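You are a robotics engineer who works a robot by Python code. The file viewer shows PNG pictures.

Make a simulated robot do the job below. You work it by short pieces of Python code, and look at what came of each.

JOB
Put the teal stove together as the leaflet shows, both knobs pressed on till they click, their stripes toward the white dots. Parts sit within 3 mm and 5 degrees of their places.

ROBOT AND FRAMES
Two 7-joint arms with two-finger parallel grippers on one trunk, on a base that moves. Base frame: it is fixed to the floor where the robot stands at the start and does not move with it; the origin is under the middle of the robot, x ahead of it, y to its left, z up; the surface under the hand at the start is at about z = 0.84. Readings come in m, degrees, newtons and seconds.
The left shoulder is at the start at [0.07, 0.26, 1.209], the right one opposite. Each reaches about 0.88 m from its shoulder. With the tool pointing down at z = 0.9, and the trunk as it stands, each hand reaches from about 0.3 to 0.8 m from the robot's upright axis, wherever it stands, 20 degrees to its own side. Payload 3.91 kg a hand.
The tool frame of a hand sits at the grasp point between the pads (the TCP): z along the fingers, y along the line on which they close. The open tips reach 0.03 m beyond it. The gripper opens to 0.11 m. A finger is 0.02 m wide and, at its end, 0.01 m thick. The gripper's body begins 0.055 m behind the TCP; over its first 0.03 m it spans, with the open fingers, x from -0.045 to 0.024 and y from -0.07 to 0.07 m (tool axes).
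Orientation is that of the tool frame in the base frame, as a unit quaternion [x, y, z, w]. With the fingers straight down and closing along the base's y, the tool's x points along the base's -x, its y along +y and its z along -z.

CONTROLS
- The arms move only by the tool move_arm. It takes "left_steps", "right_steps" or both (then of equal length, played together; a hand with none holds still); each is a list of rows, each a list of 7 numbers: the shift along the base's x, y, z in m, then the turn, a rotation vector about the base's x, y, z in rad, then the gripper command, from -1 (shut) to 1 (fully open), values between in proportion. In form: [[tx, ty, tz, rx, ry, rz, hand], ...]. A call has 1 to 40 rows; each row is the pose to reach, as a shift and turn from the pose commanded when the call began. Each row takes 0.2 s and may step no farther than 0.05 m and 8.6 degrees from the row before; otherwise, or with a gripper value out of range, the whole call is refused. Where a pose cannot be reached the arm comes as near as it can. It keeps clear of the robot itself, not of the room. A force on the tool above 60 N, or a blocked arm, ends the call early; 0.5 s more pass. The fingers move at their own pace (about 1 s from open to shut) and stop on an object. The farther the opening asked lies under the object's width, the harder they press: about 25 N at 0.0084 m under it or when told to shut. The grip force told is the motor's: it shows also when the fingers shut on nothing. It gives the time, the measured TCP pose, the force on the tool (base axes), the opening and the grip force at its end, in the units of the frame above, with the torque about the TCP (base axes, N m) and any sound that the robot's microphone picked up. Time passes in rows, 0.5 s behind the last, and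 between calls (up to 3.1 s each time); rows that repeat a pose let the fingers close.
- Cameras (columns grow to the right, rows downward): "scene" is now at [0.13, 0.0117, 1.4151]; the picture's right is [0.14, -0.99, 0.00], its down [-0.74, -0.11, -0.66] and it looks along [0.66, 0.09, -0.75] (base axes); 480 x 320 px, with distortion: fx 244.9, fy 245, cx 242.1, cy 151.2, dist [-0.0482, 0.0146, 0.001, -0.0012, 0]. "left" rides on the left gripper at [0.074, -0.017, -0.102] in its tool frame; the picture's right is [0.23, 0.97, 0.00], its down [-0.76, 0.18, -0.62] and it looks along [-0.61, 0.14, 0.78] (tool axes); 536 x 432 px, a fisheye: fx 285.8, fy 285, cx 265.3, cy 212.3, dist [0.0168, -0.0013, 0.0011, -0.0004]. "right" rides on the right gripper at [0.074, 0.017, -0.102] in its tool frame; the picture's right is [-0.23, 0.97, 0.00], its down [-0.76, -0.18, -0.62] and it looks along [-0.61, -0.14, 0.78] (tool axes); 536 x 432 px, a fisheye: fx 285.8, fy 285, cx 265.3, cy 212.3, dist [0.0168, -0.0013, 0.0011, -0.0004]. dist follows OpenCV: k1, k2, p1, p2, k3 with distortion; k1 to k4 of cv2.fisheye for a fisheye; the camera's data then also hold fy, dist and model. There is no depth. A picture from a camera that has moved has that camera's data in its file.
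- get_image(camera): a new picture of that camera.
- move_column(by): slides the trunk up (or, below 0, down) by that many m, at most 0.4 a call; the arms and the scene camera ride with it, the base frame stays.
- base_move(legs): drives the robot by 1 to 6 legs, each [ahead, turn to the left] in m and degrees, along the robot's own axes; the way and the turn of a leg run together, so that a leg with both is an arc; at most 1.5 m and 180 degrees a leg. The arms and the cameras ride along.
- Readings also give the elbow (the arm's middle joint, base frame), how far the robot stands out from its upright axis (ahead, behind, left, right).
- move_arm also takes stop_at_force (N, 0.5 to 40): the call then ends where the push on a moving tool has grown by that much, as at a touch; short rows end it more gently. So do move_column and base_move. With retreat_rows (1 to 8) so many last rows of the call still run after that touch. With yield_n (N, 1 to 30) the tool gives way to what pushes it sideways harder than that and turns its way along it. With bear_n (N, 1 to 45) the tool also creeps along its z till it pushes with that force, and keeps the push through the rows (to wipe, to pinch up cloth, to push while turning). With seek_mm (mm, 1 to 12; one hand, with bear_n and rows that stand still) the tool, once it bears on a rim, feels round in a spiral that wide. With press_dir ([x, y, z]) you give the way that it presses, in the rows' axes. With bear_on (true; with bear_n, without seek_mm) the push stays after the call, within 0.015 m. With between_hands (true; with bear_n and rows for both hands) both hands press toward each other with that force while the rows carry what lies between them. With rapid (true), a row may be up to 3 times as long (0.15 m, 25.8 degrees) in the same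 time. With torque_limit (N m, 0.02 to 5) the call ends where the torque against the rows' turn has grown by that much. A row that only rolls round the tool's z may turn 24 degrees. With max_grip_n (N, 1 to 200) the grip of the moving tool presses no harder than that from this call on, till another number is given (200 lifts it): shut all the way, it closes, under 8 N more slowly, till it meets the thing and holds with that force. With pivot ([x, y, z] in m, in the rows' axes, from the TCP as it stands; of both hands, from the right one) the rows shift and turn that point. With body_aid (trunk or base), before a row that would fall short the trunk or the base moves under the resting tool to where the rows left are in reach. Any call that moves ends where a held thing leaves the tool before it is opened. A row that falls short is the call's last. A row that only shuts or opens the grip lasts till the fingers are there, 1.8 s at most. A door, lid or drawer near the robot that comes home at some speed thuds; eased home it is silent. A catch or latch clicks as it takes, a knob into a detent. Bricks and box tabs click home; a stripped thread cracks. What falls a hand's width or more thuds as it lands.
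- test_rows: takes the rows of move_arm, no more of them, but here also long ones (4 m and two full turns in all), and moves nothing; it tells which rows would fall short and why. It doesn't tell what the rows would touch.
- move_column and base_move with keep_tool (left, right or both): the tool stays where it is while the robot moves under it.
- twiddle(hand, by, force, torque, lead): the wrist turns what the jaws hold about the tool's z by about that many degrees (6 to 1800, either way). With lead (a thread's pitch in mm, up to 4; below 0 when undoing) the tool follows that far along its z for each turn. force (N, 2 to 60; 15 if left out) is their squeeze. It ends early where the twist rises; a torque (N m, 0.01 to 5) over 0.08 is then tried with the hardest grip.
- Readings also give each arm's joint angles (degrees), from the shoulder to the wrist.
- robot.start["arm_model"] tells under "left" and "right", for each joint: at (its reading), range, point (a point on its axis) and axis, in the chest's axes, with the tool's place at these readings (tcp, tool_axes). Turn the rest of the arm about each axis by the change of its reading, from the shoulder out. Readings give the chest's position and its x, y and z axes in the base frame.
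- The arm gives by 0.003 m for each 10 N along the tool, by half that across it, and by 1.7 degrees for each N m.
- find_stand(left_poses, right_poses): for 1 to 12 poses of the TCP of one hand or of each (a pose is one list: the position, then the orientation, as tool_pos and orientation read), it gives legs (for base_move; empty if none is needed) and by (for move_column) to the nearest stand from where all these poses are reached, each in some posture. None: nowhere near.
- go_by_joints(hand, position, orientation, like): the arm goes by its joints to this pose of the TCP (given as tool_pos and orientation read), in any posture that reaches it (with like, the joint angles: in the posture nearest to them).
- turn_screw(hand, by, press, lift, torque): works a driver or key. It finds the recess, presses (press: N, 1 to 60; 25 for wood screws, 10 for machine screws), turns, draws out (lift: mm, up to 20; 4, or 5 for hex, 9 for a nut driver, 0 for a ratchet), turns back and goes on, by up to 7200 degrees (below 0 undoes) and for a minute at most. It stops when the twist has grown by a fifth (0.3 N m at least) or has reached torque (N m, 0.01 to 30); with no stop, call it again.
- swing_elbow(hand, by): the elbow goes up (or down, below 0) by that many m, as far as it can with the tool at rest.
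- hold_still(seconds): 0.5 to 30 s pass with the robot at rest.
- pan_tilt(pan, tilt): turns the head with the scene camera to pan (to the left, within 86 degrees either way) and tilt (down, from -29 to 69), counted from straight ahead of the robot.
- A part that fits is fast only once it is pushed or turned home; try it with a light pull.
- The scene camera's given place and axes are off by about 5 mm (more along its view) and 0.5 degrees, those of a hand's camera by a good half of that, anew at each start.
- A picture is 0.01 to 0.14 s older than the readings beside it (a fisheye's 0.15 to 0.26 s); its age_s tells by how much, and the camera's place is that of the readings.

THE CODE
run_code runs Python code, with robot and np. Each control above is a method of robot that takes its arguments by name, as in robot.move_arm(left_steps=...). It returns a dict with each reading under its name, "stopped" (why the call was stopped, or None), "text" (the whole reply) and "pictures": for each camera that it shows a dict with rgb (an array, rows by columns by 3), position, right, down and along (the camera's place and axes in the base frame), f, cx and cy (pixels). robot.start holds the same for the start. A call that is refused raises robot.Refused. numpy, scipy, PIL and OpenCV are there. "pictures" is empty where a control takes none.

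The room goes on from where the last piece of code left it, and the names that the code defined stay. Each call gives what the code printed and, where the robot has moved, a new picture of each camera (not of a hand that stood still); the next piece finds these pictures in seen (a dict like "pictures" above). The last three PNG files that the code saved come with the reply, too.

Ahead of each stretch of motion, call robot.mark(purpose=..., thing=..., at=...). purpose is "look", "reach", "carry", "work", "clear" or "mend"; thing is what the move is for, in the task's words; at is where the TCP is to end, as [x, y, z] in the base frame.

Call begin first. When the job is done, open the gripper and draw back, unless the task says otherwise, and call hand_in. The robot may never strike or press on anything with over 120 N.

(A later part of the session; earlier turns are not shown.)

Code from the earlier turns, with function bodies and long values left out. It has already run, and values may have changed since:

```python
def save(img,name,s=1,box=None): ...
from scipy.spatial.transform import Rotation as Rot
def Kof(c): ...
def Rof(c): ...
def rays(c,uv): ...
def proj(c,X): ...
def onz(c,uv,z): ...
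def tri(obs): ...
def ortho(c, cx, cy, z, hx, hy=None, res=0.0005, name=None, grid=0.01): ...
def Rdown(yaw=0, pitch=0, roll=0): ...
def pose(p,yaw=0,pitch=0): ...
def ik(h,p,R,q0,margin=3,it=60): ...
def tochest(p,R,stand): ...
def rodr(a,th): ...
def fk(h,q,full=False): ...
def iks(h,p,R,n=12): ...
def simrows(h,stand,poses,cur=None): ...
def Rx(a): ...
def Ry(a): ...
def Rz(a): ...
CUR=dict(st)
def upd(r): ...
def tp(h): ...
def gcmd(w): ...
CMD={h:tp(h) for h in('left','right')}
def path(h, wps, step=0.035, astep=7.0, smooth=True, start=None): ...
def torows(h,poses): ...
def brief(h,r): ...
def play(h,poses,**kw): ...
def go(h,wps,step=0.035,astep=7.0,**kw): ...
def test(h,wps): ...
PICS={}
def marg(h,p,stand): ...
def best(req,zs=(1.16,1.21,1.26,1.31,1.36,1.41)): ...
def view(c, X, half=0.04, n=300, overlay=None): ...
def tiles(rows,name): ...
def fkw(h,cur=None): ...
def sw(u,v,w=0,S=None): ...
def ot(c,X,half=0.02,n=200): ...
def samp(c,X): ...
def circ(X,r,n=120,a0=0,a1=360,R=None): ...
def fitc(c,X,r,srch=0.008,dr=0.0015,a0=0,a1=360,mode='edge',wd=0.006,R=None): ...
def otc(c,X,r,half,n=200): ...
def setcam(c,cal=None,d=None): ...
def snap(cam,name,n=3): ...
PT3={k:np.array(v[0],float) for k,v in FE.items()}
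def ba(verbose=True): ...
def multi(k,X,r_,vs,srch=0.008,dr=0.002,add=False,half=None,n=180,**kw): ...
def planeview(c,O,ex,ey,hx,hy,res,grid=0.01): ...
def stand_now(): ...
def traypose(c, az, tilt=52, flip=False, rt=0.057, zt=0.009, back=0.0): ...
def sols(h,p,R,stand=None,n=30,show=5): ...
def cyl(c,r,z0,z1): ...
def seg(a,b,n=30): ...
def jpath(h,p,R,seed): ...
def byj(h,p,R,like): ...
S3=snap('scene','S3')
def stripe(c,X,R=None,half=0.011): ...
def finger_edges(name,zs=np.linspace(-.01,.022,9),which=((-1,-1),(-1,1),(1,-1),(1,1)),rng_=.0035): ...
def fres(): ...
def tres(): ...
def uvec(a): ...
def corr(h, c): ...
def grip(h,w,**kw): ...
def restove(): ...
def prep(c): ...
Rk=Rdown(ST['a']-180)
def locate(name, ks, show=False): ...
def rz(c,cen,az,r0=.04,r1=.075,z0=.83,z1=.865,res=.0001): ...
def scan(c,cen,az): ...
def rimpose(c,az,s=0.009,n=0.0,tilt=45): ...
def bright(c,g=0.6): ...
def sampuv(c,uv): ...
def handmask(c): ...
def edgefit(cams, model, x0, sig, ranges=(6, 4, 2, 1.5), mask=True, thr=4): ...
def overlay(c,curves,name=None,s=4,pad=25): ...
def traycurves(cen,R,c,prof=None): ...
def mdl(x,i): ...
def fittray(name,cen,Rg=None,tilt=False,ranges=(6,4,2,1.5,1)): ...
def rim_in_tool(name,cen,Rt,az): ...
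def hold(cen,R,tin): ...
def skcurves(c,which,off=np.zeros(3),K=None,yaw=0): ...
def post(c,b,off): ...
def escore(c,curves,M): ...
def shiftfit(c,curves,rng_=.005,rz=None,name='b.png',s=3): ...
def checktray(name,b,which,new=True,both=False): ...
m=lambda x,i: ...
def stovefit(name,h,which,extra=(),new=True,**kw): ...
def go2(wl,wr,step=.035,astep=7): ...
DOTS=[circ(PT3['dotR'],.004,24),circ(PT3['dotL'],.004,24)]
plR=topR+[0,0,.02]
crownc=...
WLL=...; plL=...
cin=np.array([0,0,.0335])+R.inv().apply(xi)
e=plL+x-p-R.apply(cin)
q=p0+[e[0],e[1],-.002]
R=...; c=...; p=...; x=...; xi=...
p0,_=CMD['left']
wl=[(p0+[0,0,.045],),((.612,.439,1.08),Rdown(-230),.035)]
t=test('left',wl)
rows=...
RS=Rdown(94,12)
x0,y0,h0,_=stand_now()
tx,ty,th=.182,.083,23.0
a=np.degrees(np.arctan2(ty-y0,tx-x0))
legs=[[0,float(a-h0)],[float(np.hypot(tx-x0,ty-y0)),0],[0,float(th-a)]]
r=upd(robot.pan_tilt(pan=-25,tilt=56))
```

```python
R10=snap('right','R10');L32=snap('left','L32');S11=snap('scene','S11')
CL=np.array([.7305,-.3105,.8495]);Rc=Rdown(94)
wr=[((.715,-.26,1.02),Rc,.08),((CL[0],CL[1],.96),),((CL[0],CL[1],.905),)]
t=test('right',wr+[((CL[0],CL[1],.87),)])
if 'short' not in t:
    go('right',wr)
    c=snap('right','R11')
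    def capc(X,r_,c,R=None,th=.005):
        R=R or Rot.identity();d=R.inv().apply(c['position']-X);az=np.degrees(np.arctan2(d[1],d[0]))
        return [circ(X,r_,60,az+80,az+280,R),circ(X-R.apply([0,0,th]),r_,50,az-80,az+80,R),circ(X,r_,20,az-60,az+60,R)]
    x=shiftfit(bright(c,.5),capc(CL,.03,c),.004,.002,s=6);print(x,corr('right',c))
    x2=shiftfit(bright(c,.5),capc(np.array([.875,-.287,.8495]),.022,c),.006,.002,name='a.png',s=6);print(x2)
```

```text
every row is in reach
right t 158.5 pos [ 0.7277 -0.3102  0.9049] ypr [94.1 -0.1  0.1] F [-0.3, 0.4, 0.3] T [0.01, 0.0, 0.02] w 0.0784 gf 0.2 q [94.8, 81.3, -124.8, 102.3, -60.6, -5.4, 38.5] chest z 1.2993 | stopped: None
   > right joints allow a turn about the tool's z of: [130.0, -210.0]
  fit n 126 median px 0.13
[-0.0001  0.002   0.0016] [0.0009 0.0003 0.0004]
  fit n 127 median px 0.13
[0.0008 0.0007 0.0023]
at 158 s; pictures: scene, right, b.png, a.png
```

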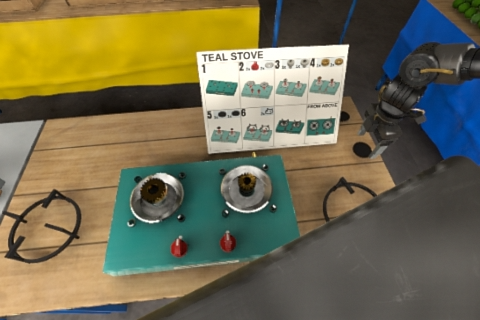

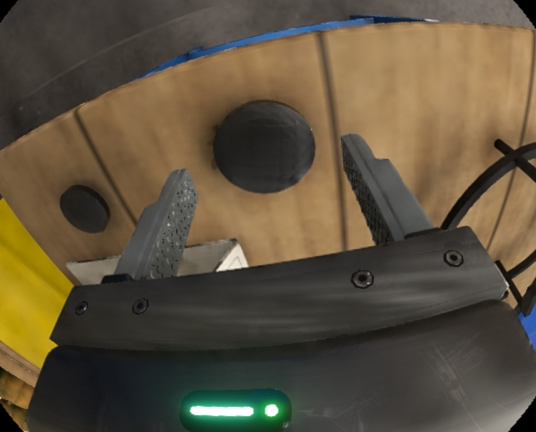

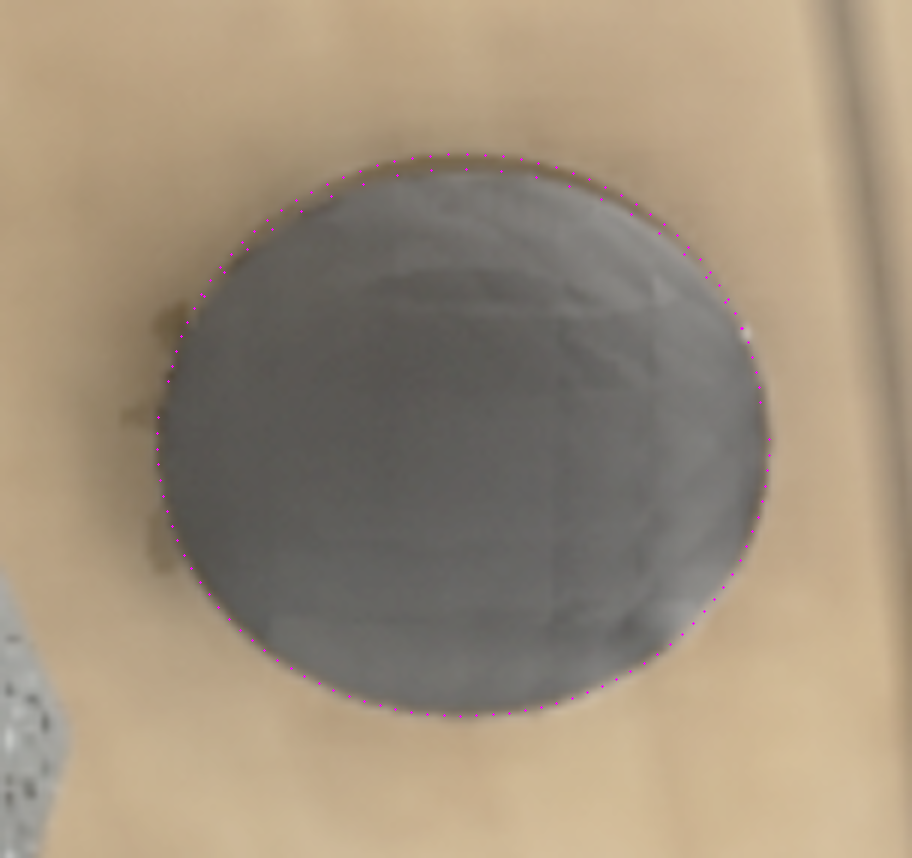

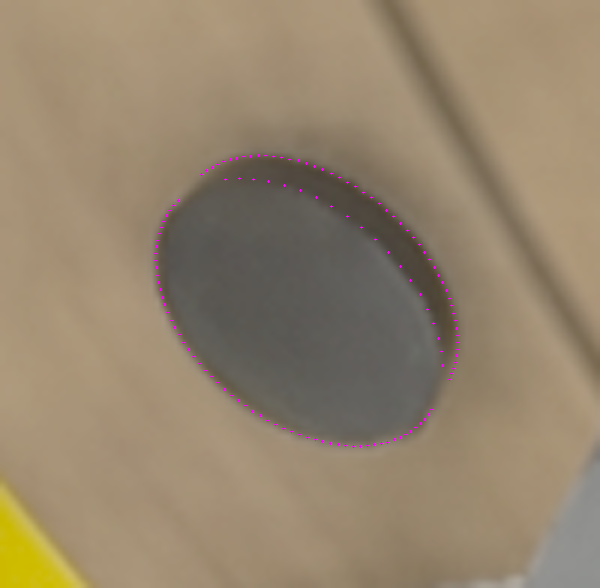

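```python
CS=np.array([.875,-.287,.8495])+x2
g=CL+x+corr('right',c)+[0,0,.0237];print(g)
go('right',[(g,Rc)],step=.012);grip('right',0)
crL=plL+[0,0,.015];crR=plR+[0,0,.015]
robot.mark(purpose='carry',thing='large cap',at=(crL+[0,0,.029]).tolist())
go('right',[(g+[0,0,.04],)],step=.015)
c=snap('right','R12');p,R=c['T'];FL=Rot.from_quat([0,1,0,0])
xi=shiftfit(bright(c,.5),capc(p+R.apply([0,0,.024]),.03,c),.003,.003,s=6);print('in hand',R.inv().apply(xi))
```

```text
[ 0.7314 -0.3082  0.8751]
right t 159.7 pos [ 0.7308 -0.3086  0.8749] ypr [94.1 -0.1  0.2] F [-0.1, -0.1, 0.6] T [0.0, -0.01, -0.03] w 0.0784 gf 0.1 q [89.7, 78.6, -125.9, 99.3, -54.3, -5.5, 38.1] chest z 1.2993 | stopped: None
   > right joints allow a turn about the tool's z of: [130.0, -210.0]
right t 160.9 pos [ 0.7304 -0.3082  0.8747] ypr [94.1 -0.1  0.2] F [-0.3, -0.1, 1.7] T [-0.03, 0.03, 0.04] w 0.0585 gf 24.9 q [89.6, 78.6, -125.8, 99.4, -54.3, -5.5, 38.1] chest z 1.2993 | stopped: None
   > left_mean force: [-0.05, -0.1, -0.07]
   > right_mean force: [-0.14, 0.17, 0.18]
   > right joints allow a turn about the tool's z of: [130.0, -210.0]
right t 162.3 pos [ 0.731  -0.3104  0.915 ] ypr [94.1 -0.1  0.2] F [0.4, -1.0, -0.7] T [0.0, 0.03, -0.02] w 0.0585 gf 25.1 q [95.0, 81.9, -122.1, 102.9, -63.4, -5.1, 38.7] chest z 1.2993 | stopped: None
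   > right joints allow a turn about the tool's z of: [130.0, -210.0]
  fit n 102 median px 0.15
in hand [-0.0001  0.      0.0001]
at 162 s; pictures: scene, right, b.png
```

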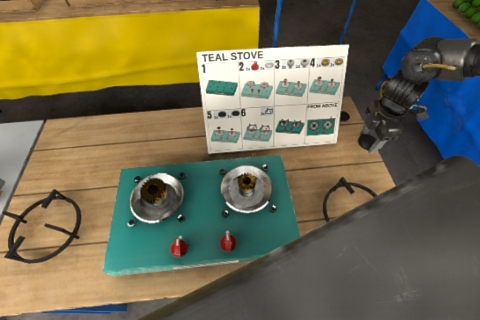

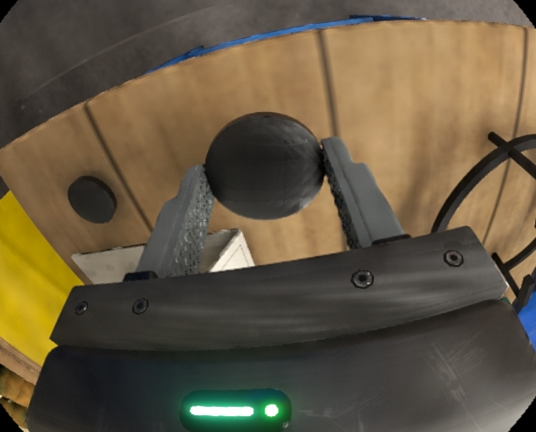

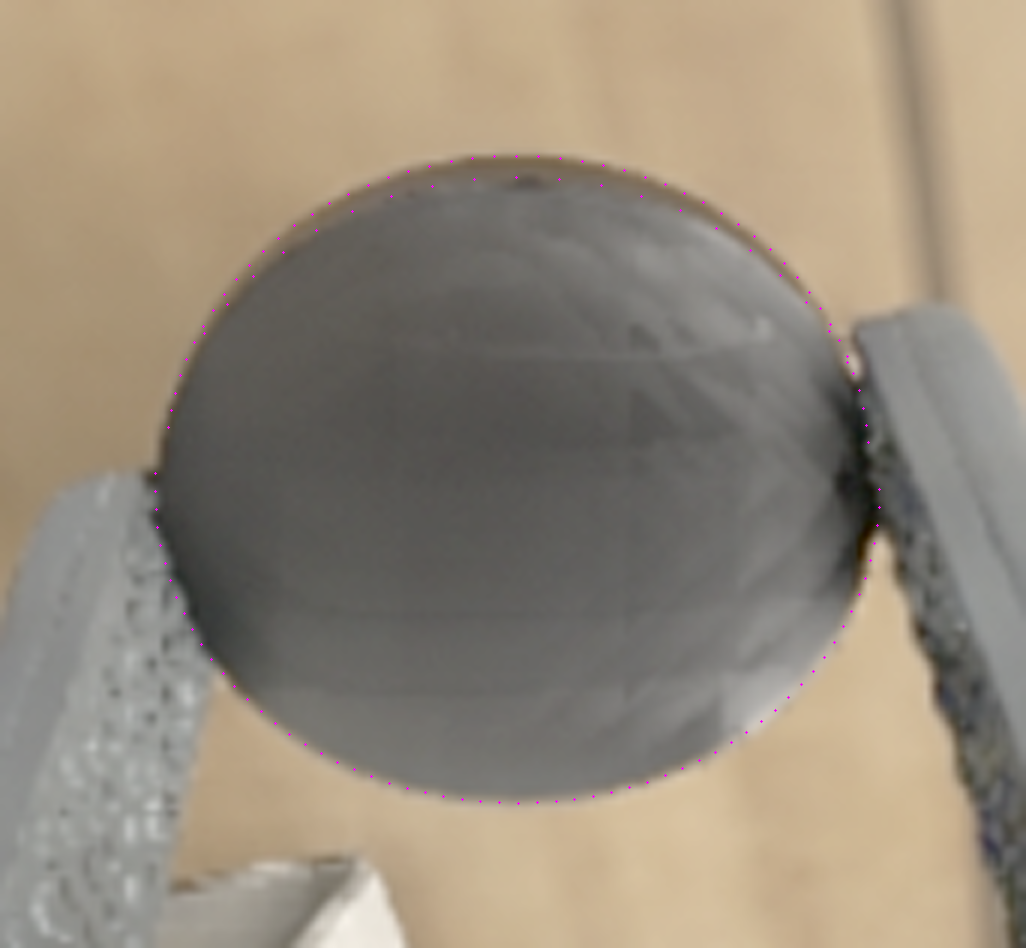

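```python
for nm,wh in(('L31',[(1,1,1),(1,-1,1),(1,-1,-1),(-1,-1,1)]),('L32',[(1,-1,1),(1,-1,-1),(-1,-1,1)])):
    c,x=stovefit(nm,'left',wh,DOTS[1:],new=False,rz=.002)
    C,rr=fitc(c,crL+x,.0295,srch=.003,dr=.001);C2,r2=fitc(c,crL+x,.0135,srch=.003,dr=.001);print('crown off',C-crL-x,rr,C2-crL-x,r2)
Rc2=Rdown(120);kin=np.array([0,0,.029])
wr=[((.72,-.28,1.01),Rc),((.645,.05,1.045),Rdown(105)),hold(crL+[.01,-.03,.045],Rc2,kin),hold(crL+[0,0,.015],Rc2,kin)]
t=test('right',wr+[hold(crL,Rc2,kin)])
if 'short' not in t:
    go('right',wr,step=.03)
    WRL=[(1,1,-1),(1,-1,-1),(1,1,1),(1,-1,1),(-1,-1,1)]
    c,x=stovefit('R13','right',WRL,DOTS);p,R=c['T']
    xi=shiftfit(bright(c,.5),capc(p+R.apply([0,0,.024]),.03,c),.001,.001,name='a.png',s=4);print('in hand',R.inv().apply(xi))
    e=crL+x-p-R.apply(kin);print(e)
```

```text
fit n 269 median px 0.25
stove offset [-0.0014 -0.0006  0.0017]
crown off [ 0.0003 -0.0004 -0.    ] 0.02999901085730328 [ 0.0007  0.0003 -0.    ] 0.01291486390952443
  fit n 242 median px 0.24
stove offset [ 0.0011 -0.0017  0.003 ]
crown off [-0.0002 -0.0007 -0.    ] 0.029817569331917607 [-0.0004  0.0001 -0.    ] 0.0125
every row is in reach
right t 167.6 pos [0.5575 0.2984 1.0105] ypr [120.    0.2   0.1] F [0.3, -0.3, -0.4] T [-0.03, 0.0, 0.01] w 0.0585 gf 25.0 q [100.9, -9.2, -109.7, 96.3, -67.3, 8.4, 98.7] chest z 1.3007 | stopped: None
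   > right joints allow a turn about the tool's z of: [70.0, -220.0]
  fit n 220 median px 0.36
stove offset [-0.0007  0.0031 -0.0025]
  fit n 83 median px 0.27
in hand [ 0.0003  0.0004 -0.0011]
[-0.0004  0.0033 -0.0185]
at 168 s; pictures: scene, right, b.png, a.png
```

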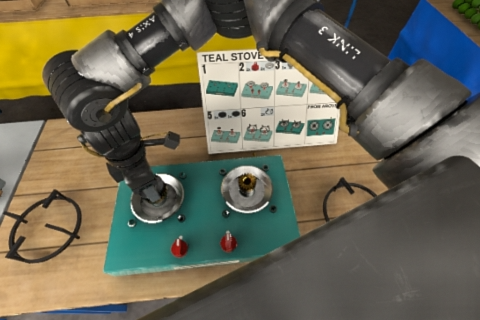

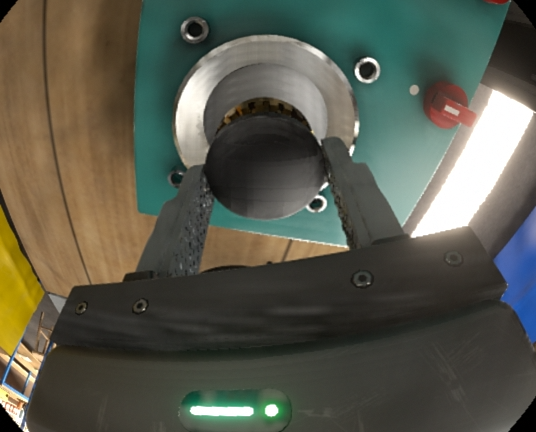

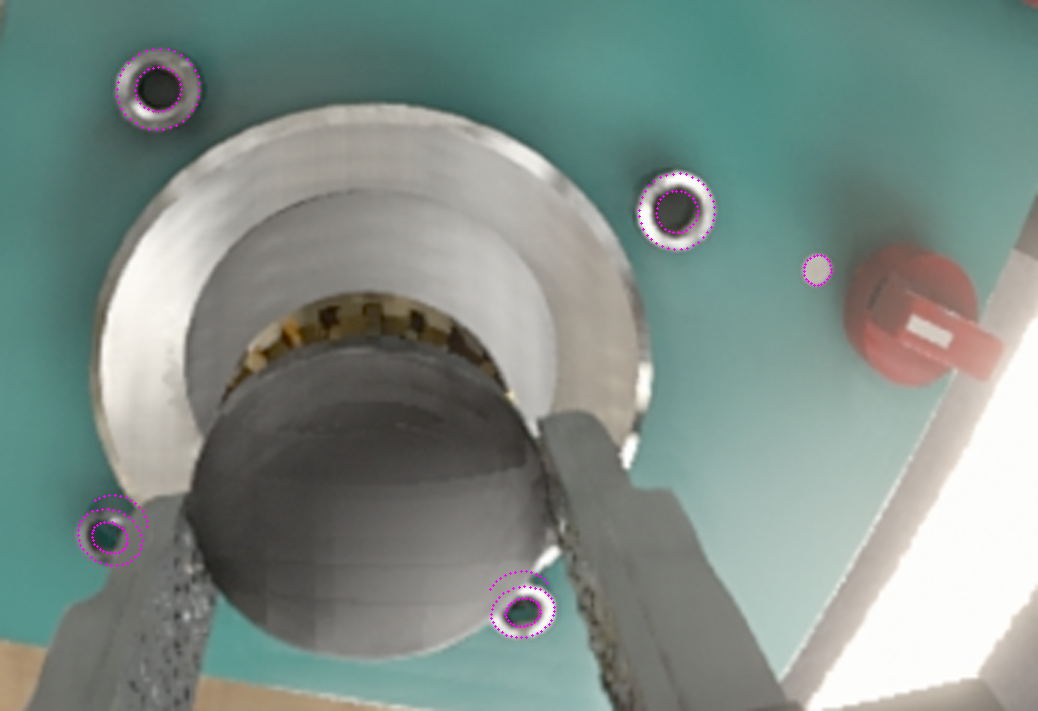

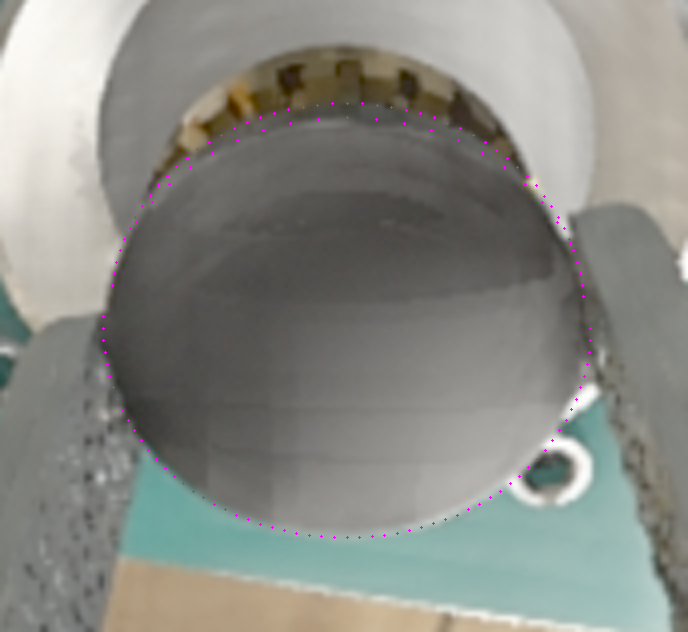

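```python
def posefit(c,curves,cen,x0,name='b.png',s=3,sr=.004):
    m=lambda x,i:[Rot.from_rotvec(x[3:]).apply(k-cen)+cen+x[:3] for k in curves]
    x=edgefit([c],m,np.r_[x0,0,0,0],[.003]*3+[sr/4,sr/4,sr],ranges=(2,1.5,1,1));overlay(c,m(x,0),name,s);print('pose',(x*1000).round(1));return x
x6=posefit(bright(c),skcurves(c,WRL)+DOTS[1:]+[circ(plL,.03,30,-60-50,-60+50)],crL,x)
print(crL+x6[:3]-p-R.apply(kin))
S12=snap('scene','S12',6);cc=crL-(crL+x6[:3]-p-R.apply(kin))
print(shiftfit(S12,skcurves(S12,[(1,-1,1),(1,-1,-1),(-1,-1,1),(1,1,-1)])+DOTS,.003,.00001,name='c.png'))
tiles([[view(bright(S12),crL+[0,0,.01],.06,700,np.r_[circ(cc,.03,60),circ(plL,.03,60)])]],'a.png')
```

```text
fit n 241 median px 0.35
pose [-0.8  3.  -2.5  0.1 -0.   1.5]
[-0.0005  0.0033 -0.0185]
  fit n 299 median px 0.31
[-0.0014  0.0008 -0.    ]
at 168 s; pictures: b.png, c.png, a.png
```

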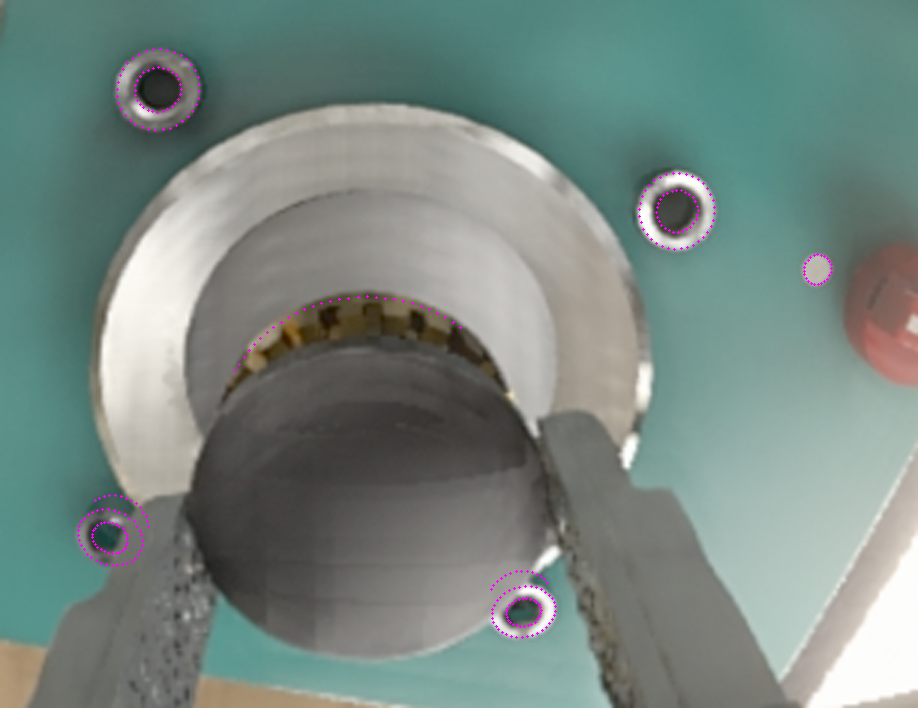

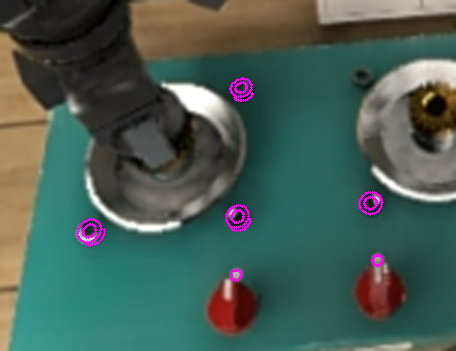

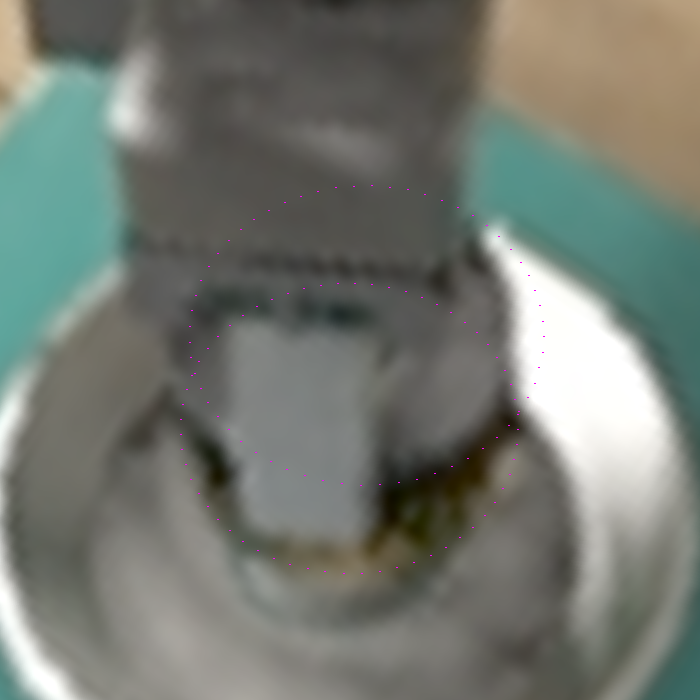

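```python
so=np.array([-.0014,.0008,0]);pt=p-x6[:3]
fing=np.concatenate([pt+so+R.apply(seg([a,b,-.03],[a,b,.03])) for a in(-.01,.01) for b in(.0293,.0393)]+[pt+so+R.apply(seg([-.01,.0393,.03],[.01,.0393,.03]))])
o=np.r_[circ(cc+so,.03,90),circ(cc+so+[0,0,.005],.03,90),fing]
tiles([[view(bright(S12,.5),crL+[0,0,.01],.05,700,o),view(bright(S11,.5),crL+[0,0,.01],.05,700,np.r_[circ(plL+so,.03,90),circ(crL+so,.03,90),circ(crL+so,.0135,40)])]],'a.png')
print(shiftfit(S11,skcurves(S11,[(1,-1,1),(1,-1,-1),(-1,-1,1),(1,1,-1)])+DOTS,.003,.00001,name=None),S11['position'],S12['position'],S11['along'],S12['along'])
cur=skcurves(c,[(1,1,-1),(1,-1,-1),(1,-1,1)])+DOTS[1:]
for zz in(-.003,-.001,.001):
    m=lambda x,i:[k+[x[0],x[1],zz] for k in cur];print(zz,edgefit([bright(c)],m,x6[:2]+np.array([.17,-.25])*(zz+.0025),[.003,.003],ranges=(1.5,1,1)))
overlay(bright(c),[k+x6[:3] for k in cur+[circ(plL,.03,30,-110,-10),circ(crL,.03,30,-110,-10)]],'b.png',5)
```

```text
fit n 305 median px 0.28
[-0.0012  0.0011 -0.    ] [0.3021 0.0985 1.493 ] [0.3019 0.0991 1.4929] [ 0.557  -0.0248 -0.8301] [ 0.5571 -0.0253 -0.8301]
  fit n 193 median px 0.37
-0.003 [-0.0008  0.0031]
  fit n 166 median px 0.43
-0.001 [-0.0005  0.0029]
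  fit n 121 median px 0.46
0.001 [0.0001 0.0022]
at 168 s; pictures: a.png, b.png
```

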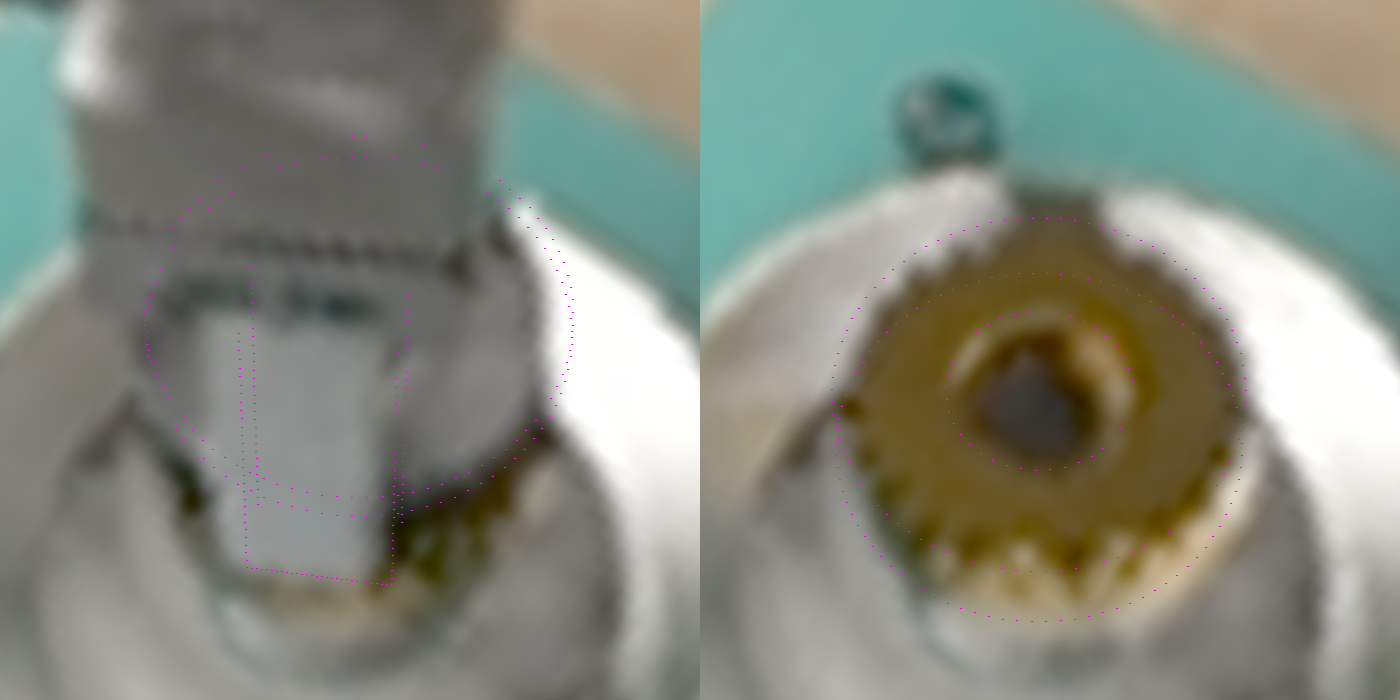

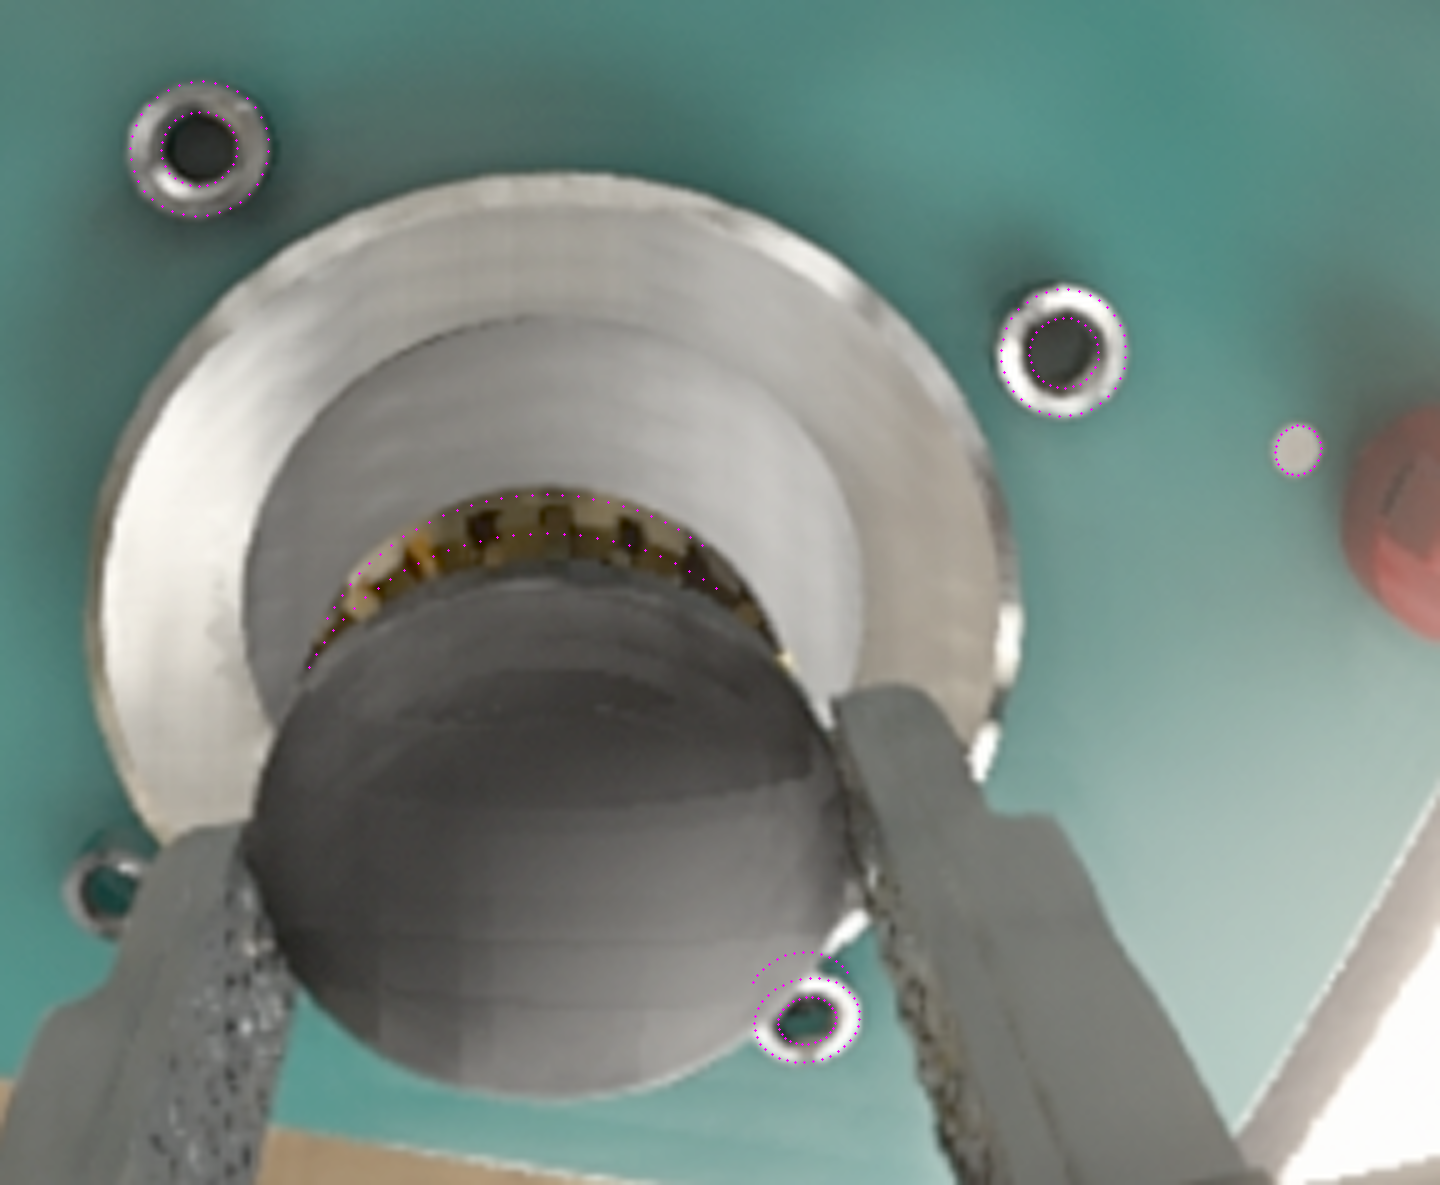

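```python
p0,_=CMD['right'];go('right',[(p0+[.0001,.0022,-.008],)],step=.005)
c,x=stovefit('R14','right',[(1,1,-1),(1,-1,-1),(1,-1,1)],DOTS[1:]);p,R=c['T'];e=crL+x-p-R.apply(kin);print(e)
C,rr=fitc(c,plL+x,.03,srch=.002,dr=.00005,a0=-115,a1=-5);print('crown',C-plL-x)
```

```text
right t 168.5 pos [0.5566 0.3016 1.0015] ypr [120.    0.2   0.1] F [-0.9, 0.2, -0.6] T [0.01, 0.0, -0.02] w 0.0585 gf 24.6 q [99.8, -9.7, -110.3, 95.3, -67.0, 7.7, 98.2] chest z 1.3007 | stopped: None
   > right joints allow a turn about the tool's z of: [80.0, -210.0]
  fit n 206 median px 0.27
stove offset [-0.0004 -0.0002 -0.0011]
[ 0.0003 -0.0023 -0.0087]
crown [ 0.0002 -0.0006  0.    ]
at 169 s; pictures: scene, right, b.png
```

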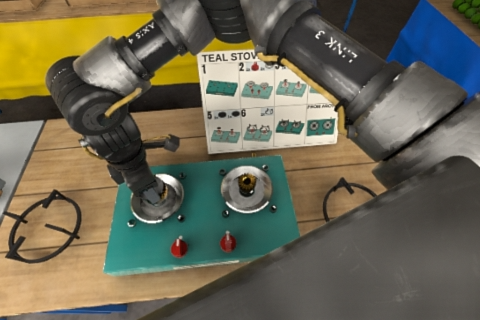

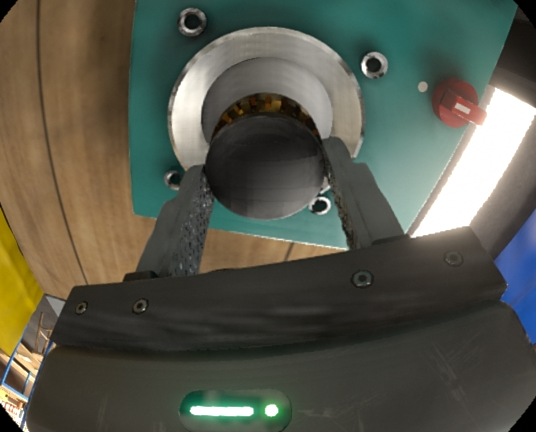

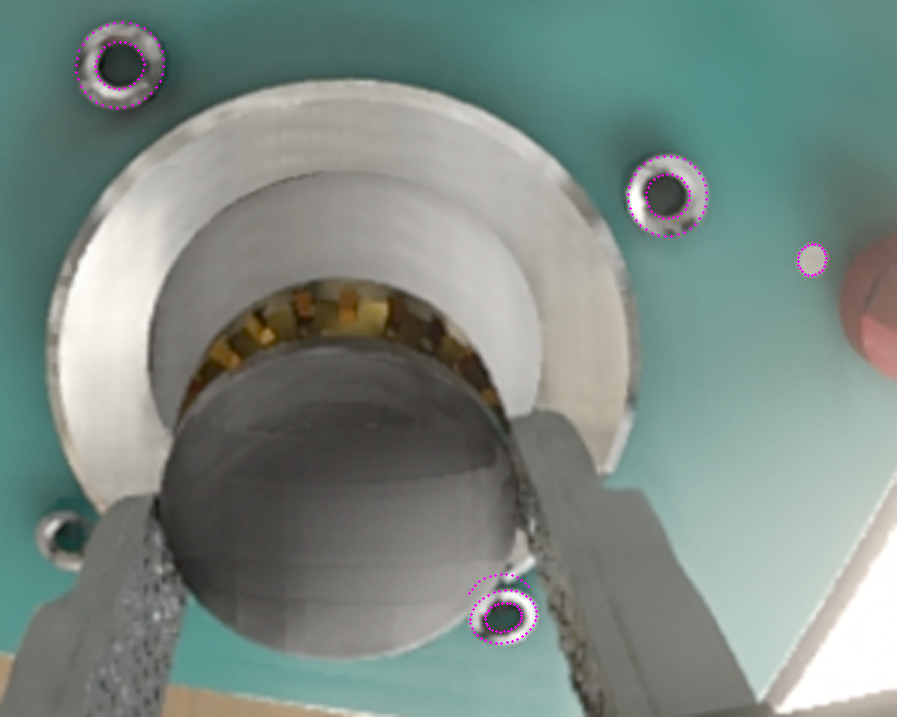

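```python
c,x=stovefit('R15','right',[(1,1,-1),(1,-1,-1),(1,-1,1)],DOTS[1:]);p,R=c['T'];e=crL+x-p-R.apply(kin);print(e)
C,rr=fitc(c,plL+x,.03,srch=.002,dr=.00005,a0=-115,a1=-5);print('crown',C-plL-x)
```

```text
fit n 203 median px 0.28
stove offset [-0.0004 -0.0002 -0.0012]
[ 0.0003 -0.0023 -0.0087]
crown [ 0.0002 -0.0006 -0.    ]
at 169 s; pictures: b.png
```

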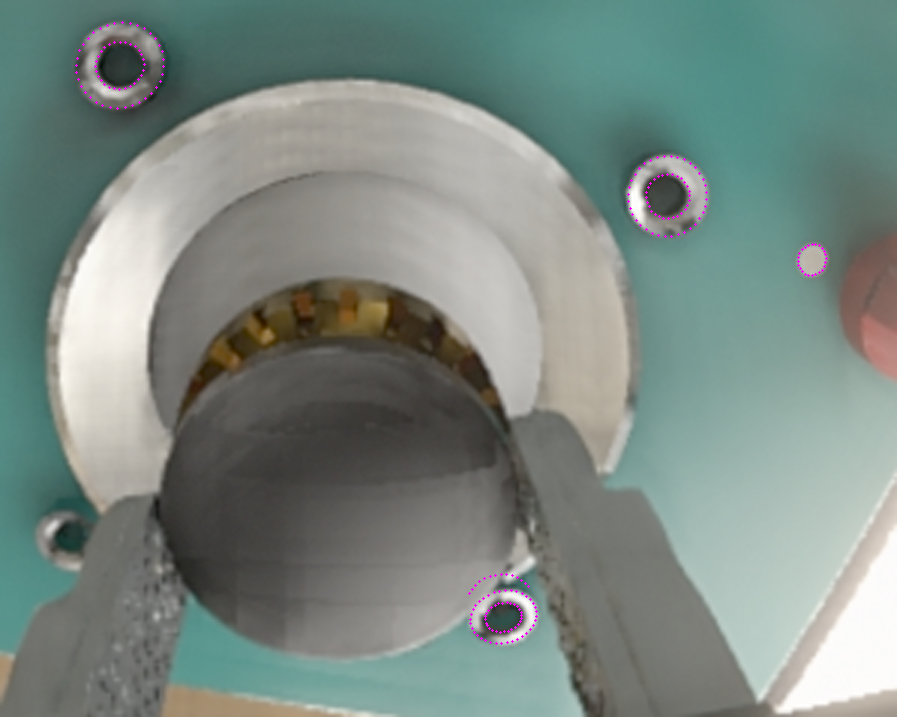

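```python
p0,_=CMD['right'];q=p0+[.0004,-.0026,0]
r=play('right',[(q,Rc2,-1)]+path('right',[(q-[0,0,.012],)],step=.002,start=(q,Rc2)),stop_at_force=3)
c,x=stovefit('R16','right',[(1,1,-1),(1,-1,-1),(1,-1,1)],DOTS[1:]);p,R=c['T'];e=crL+x-p-R.apply(kin);print(e)
xi=shiftfit(bright(c,.5),capc(p+R.apply([0,0,.024]),.03,c),.001,.001,name='a.png',s=4);print('in hand',R.inv().apply(xi))
```

```text
right t 170.2 pos [0.5585 0.2979 0.9959] ypr [120.    0.2   0.1] F [-0.1, 0.0, 0.4] T [-0.04, 0.04, -0.02] w 0.0585 gf 25.7 q [99.2, -9.4, -110.7, 95.4, -66.8, 7.2, 97.9] chest z 1.3007 | stopped: stopped in row 6 (right hand): the force on the tool changed by as much as was asked; the commanded pose now lies on the row's line, as far along as the tool got
   > right joints allow a turn about the tool's z of: [80.0, -210.0]
   > stopped in row 6 (right hand): the force on the tool changed by as much as was asked; the commanded pose now lies on the row's line, as far along as the tool got
  fit n 221 median px 0.26
stove offset [-0.0004 -0.0007  0.001 ]
[-0.0011  0.0002 -0.0018]
  fit n 92 median px 0.28
in hand [ 0.0002  0.0003 -0.001 ]
at 170 s; pictures: scene, right, b.png, a.png
```

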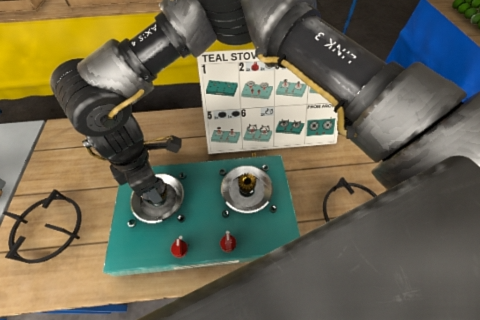

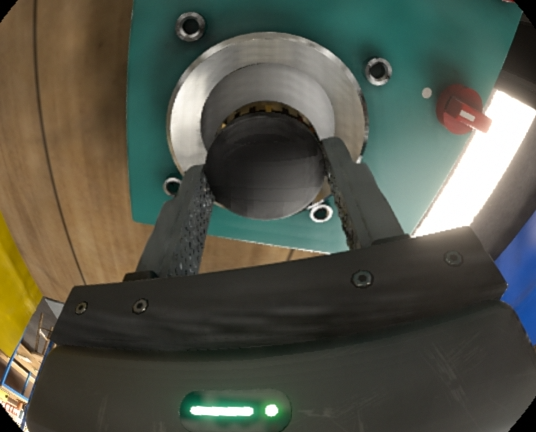

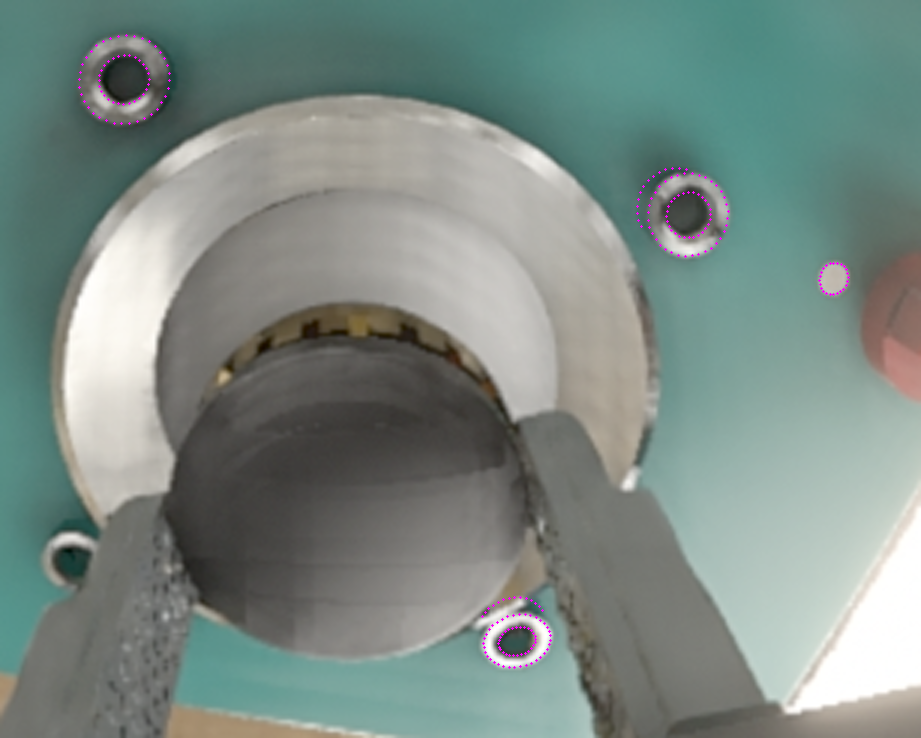

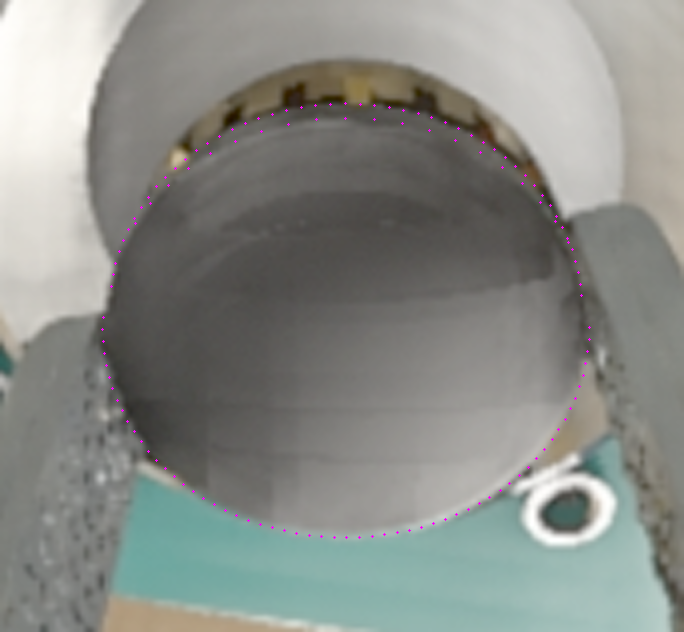

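```python
p0,_=CMD['right'];CMD['right']=(p0,Rc2)
robot.mark(purpose='clear',thing='large cap',at=(p0+[0,0,.045]).tolist())
grip('right',.072)
```

```text
right t 170.9 pos [0.5583 0.2981 0.9957] ypr [119.8  -0.1  -0.3] F [0.1, -0.2, -0.4] T [-0.02, 0.02, -0.02] w 0.0723 gf 0.1 q [99.3, -9.6, -110.8, 95.6, -67.0, 6.8, 98.3] chest z 1.3007 | stopped: None
   > left_mean force: [0.11, -0.08, 0.04]
   > right_mean force: [0.09, -0.15, -0.01]
   > right joints allow a turn about the tool's z of: [80.0, -210.0]
at 171 s; pictures: scene, right
```

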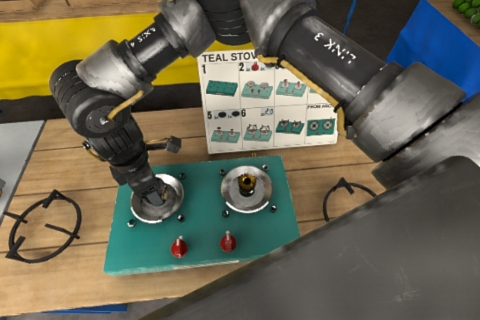

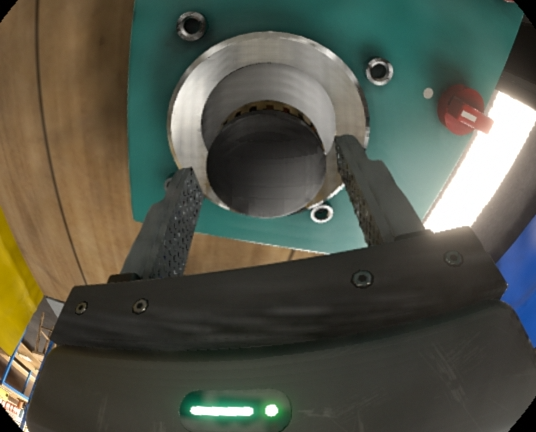

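```python
c,x=stovefit('R17','right',[(1,1,-1),(1,-1,-1),(1,-1,1)],DOTS[1:]);p,R=c['T']
def capfit(c,X,r_,name='a.png'):
    cb=bright(c,.5);x0=shiftfit(cb,capc(X,r_,c),.003,.003,name=None)
    m=lambda x,i: capc(X+x[:3],r_,c,Rot.from_rotvec([x[3],x[4],0]))
    x=edgefit([cb],m,np.r_[x0,0,0],[.003]*3+[.05,.05],ranges=(2,1.5,1));overlay(cb,m(x,0),name,5);print('cap shift',x0,'| with tilt',x[:3],np.degrees(x[3:]));return x
capfit(c,crL+x+[0,0,.005],.03)
print('leaflet right edge',tri([(S3,(440.5,18.5)),(S11,(348.5,45))]),CS)
```

```text
fit n 215 median px 0.25
stove offset [-0.0002 -0.001   0.001 ]
  fit n 114 median px 0.31
  fit n 115 median px 0.25
cap shift [ 0.0005 -0.0013  0.0019] | with tilt [ 0.0003 -0.0012  0.0013] [ 1.7882 -1.0906]
leaflet right edge (array([ 0.9123, -0.2239,  1.1024]), [array([0.1, 0.1]), array([-0.1, -0.1])]) [ 0.8758 -0.2863  0.8518]
at 171 s; pictures: b.png, a.png
```

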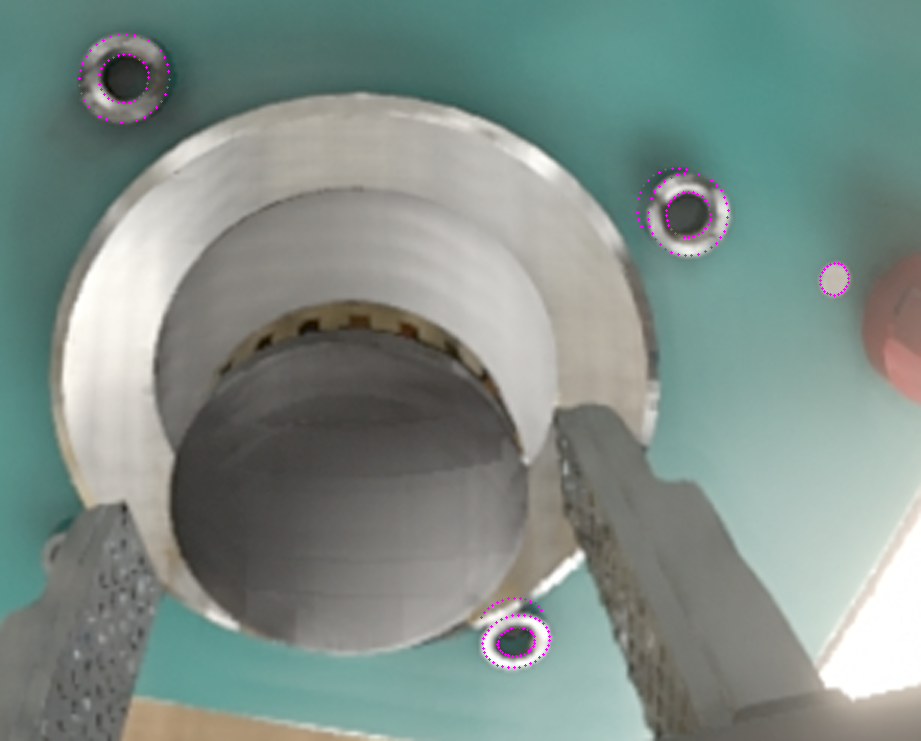

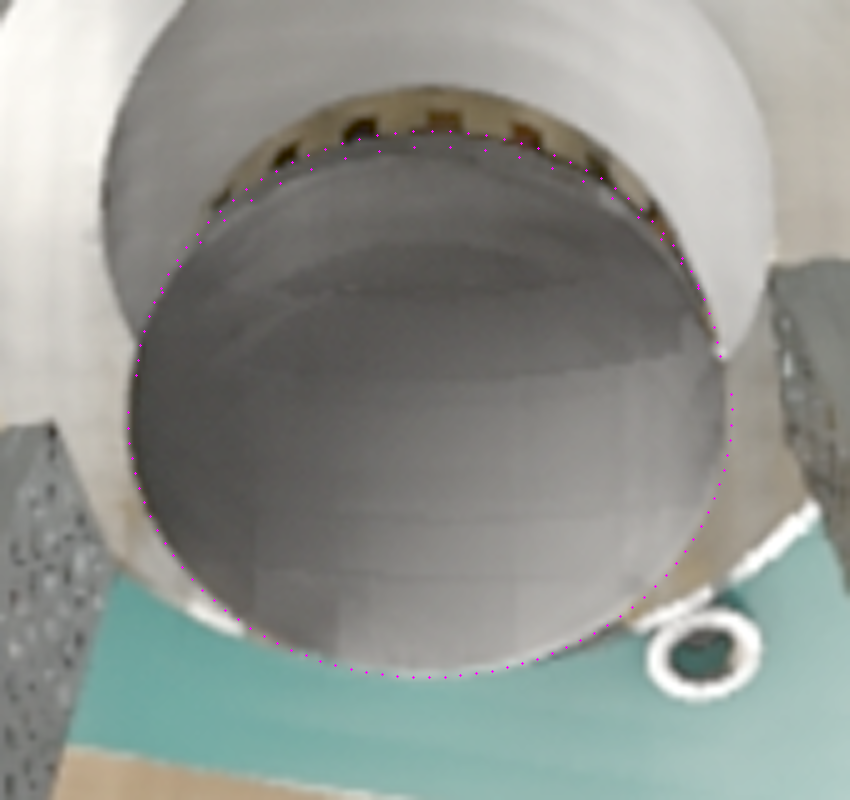

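```python
LEAF=np.concatenate([seg(np.array([.7357,.1853,.84])*(1-s)+np.array([.762,-.235,.84])*s,np.array([.8884,.195,1.102])*(1-s)+np.array([.9135,-.224,1.103])*s,40) for s in np.linspace(0,1,50)]+[seg([.9135,-.224,1.103],[.9135,-.224,.84],40)])
def clear(p,R,pts,w=.06):
    q=R.inv().apply(pts-p);box=lambda lo,hi: np.linalg.norm(np.maximum(np.maximum(np.array(lo)-q,q-np.array(hi)),0),axis=1).min()
    wr_=np.hypot(np.maximum(np.hypot(q[:,0],q[:,1])-.06,0),np.maximum(np.maximum(-.26-q[:,2],q[:,2]+.135),0)).min()
    return min(box((-.045,-.056,-.135),(.026,.056,-.055)),box((-.01,-w/2-.015,-.055),(.01,w/2+.015,.03)),wr_)
zt=RS.apply([0,0,1]);gS=CS+[0,0,-.0005]-[0,0,.0025]-zt*(.03-.003);preS=gS-zt*.03
p0,_=CMD['right']
wr=[(p0+[0,0,.05],),((.645,.02,1.05),Rdown(105),.062),((.76,-.31,.99),RS),(preS+[-.01,-.012,.035],RS),(preS,RS)]
print('clearance',min(clear(p_,R_,LEAF) for p_,R_,_ in path('right',wr+[(gS,RS)],.01)))
t=test('right',wr+[(gS,RS)])
if 'short' not in t and min(clear(p_,R_,LEAF) for p_,R_,_ in path('right',wr+[(gS,RS)],.01))>.02:
    robot.mark(purpose='reach',thing='small cap',at=gS.tolist())
    go('right',wr,step=.03)
```

```text
clearance 0.03243005797728692
every row is in reach
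right t 177.4 pos [ 0.8767 -0.2971  0.9035] ypr [94.1 11.9  0.1] F [-0.6, 0.1, -0.2] T [-0.03, 0.02, -0.01] w 0.0619 gf 0.0 q [85.9, 62.2, -120.7, 58.6, -54.2, 26.5, 22.1] chest z 1.303 | stopped: None
   > right joints allow a turn about the tool's z of: [170.0, -200.0]
at 177 s; pictures: scene, right
```

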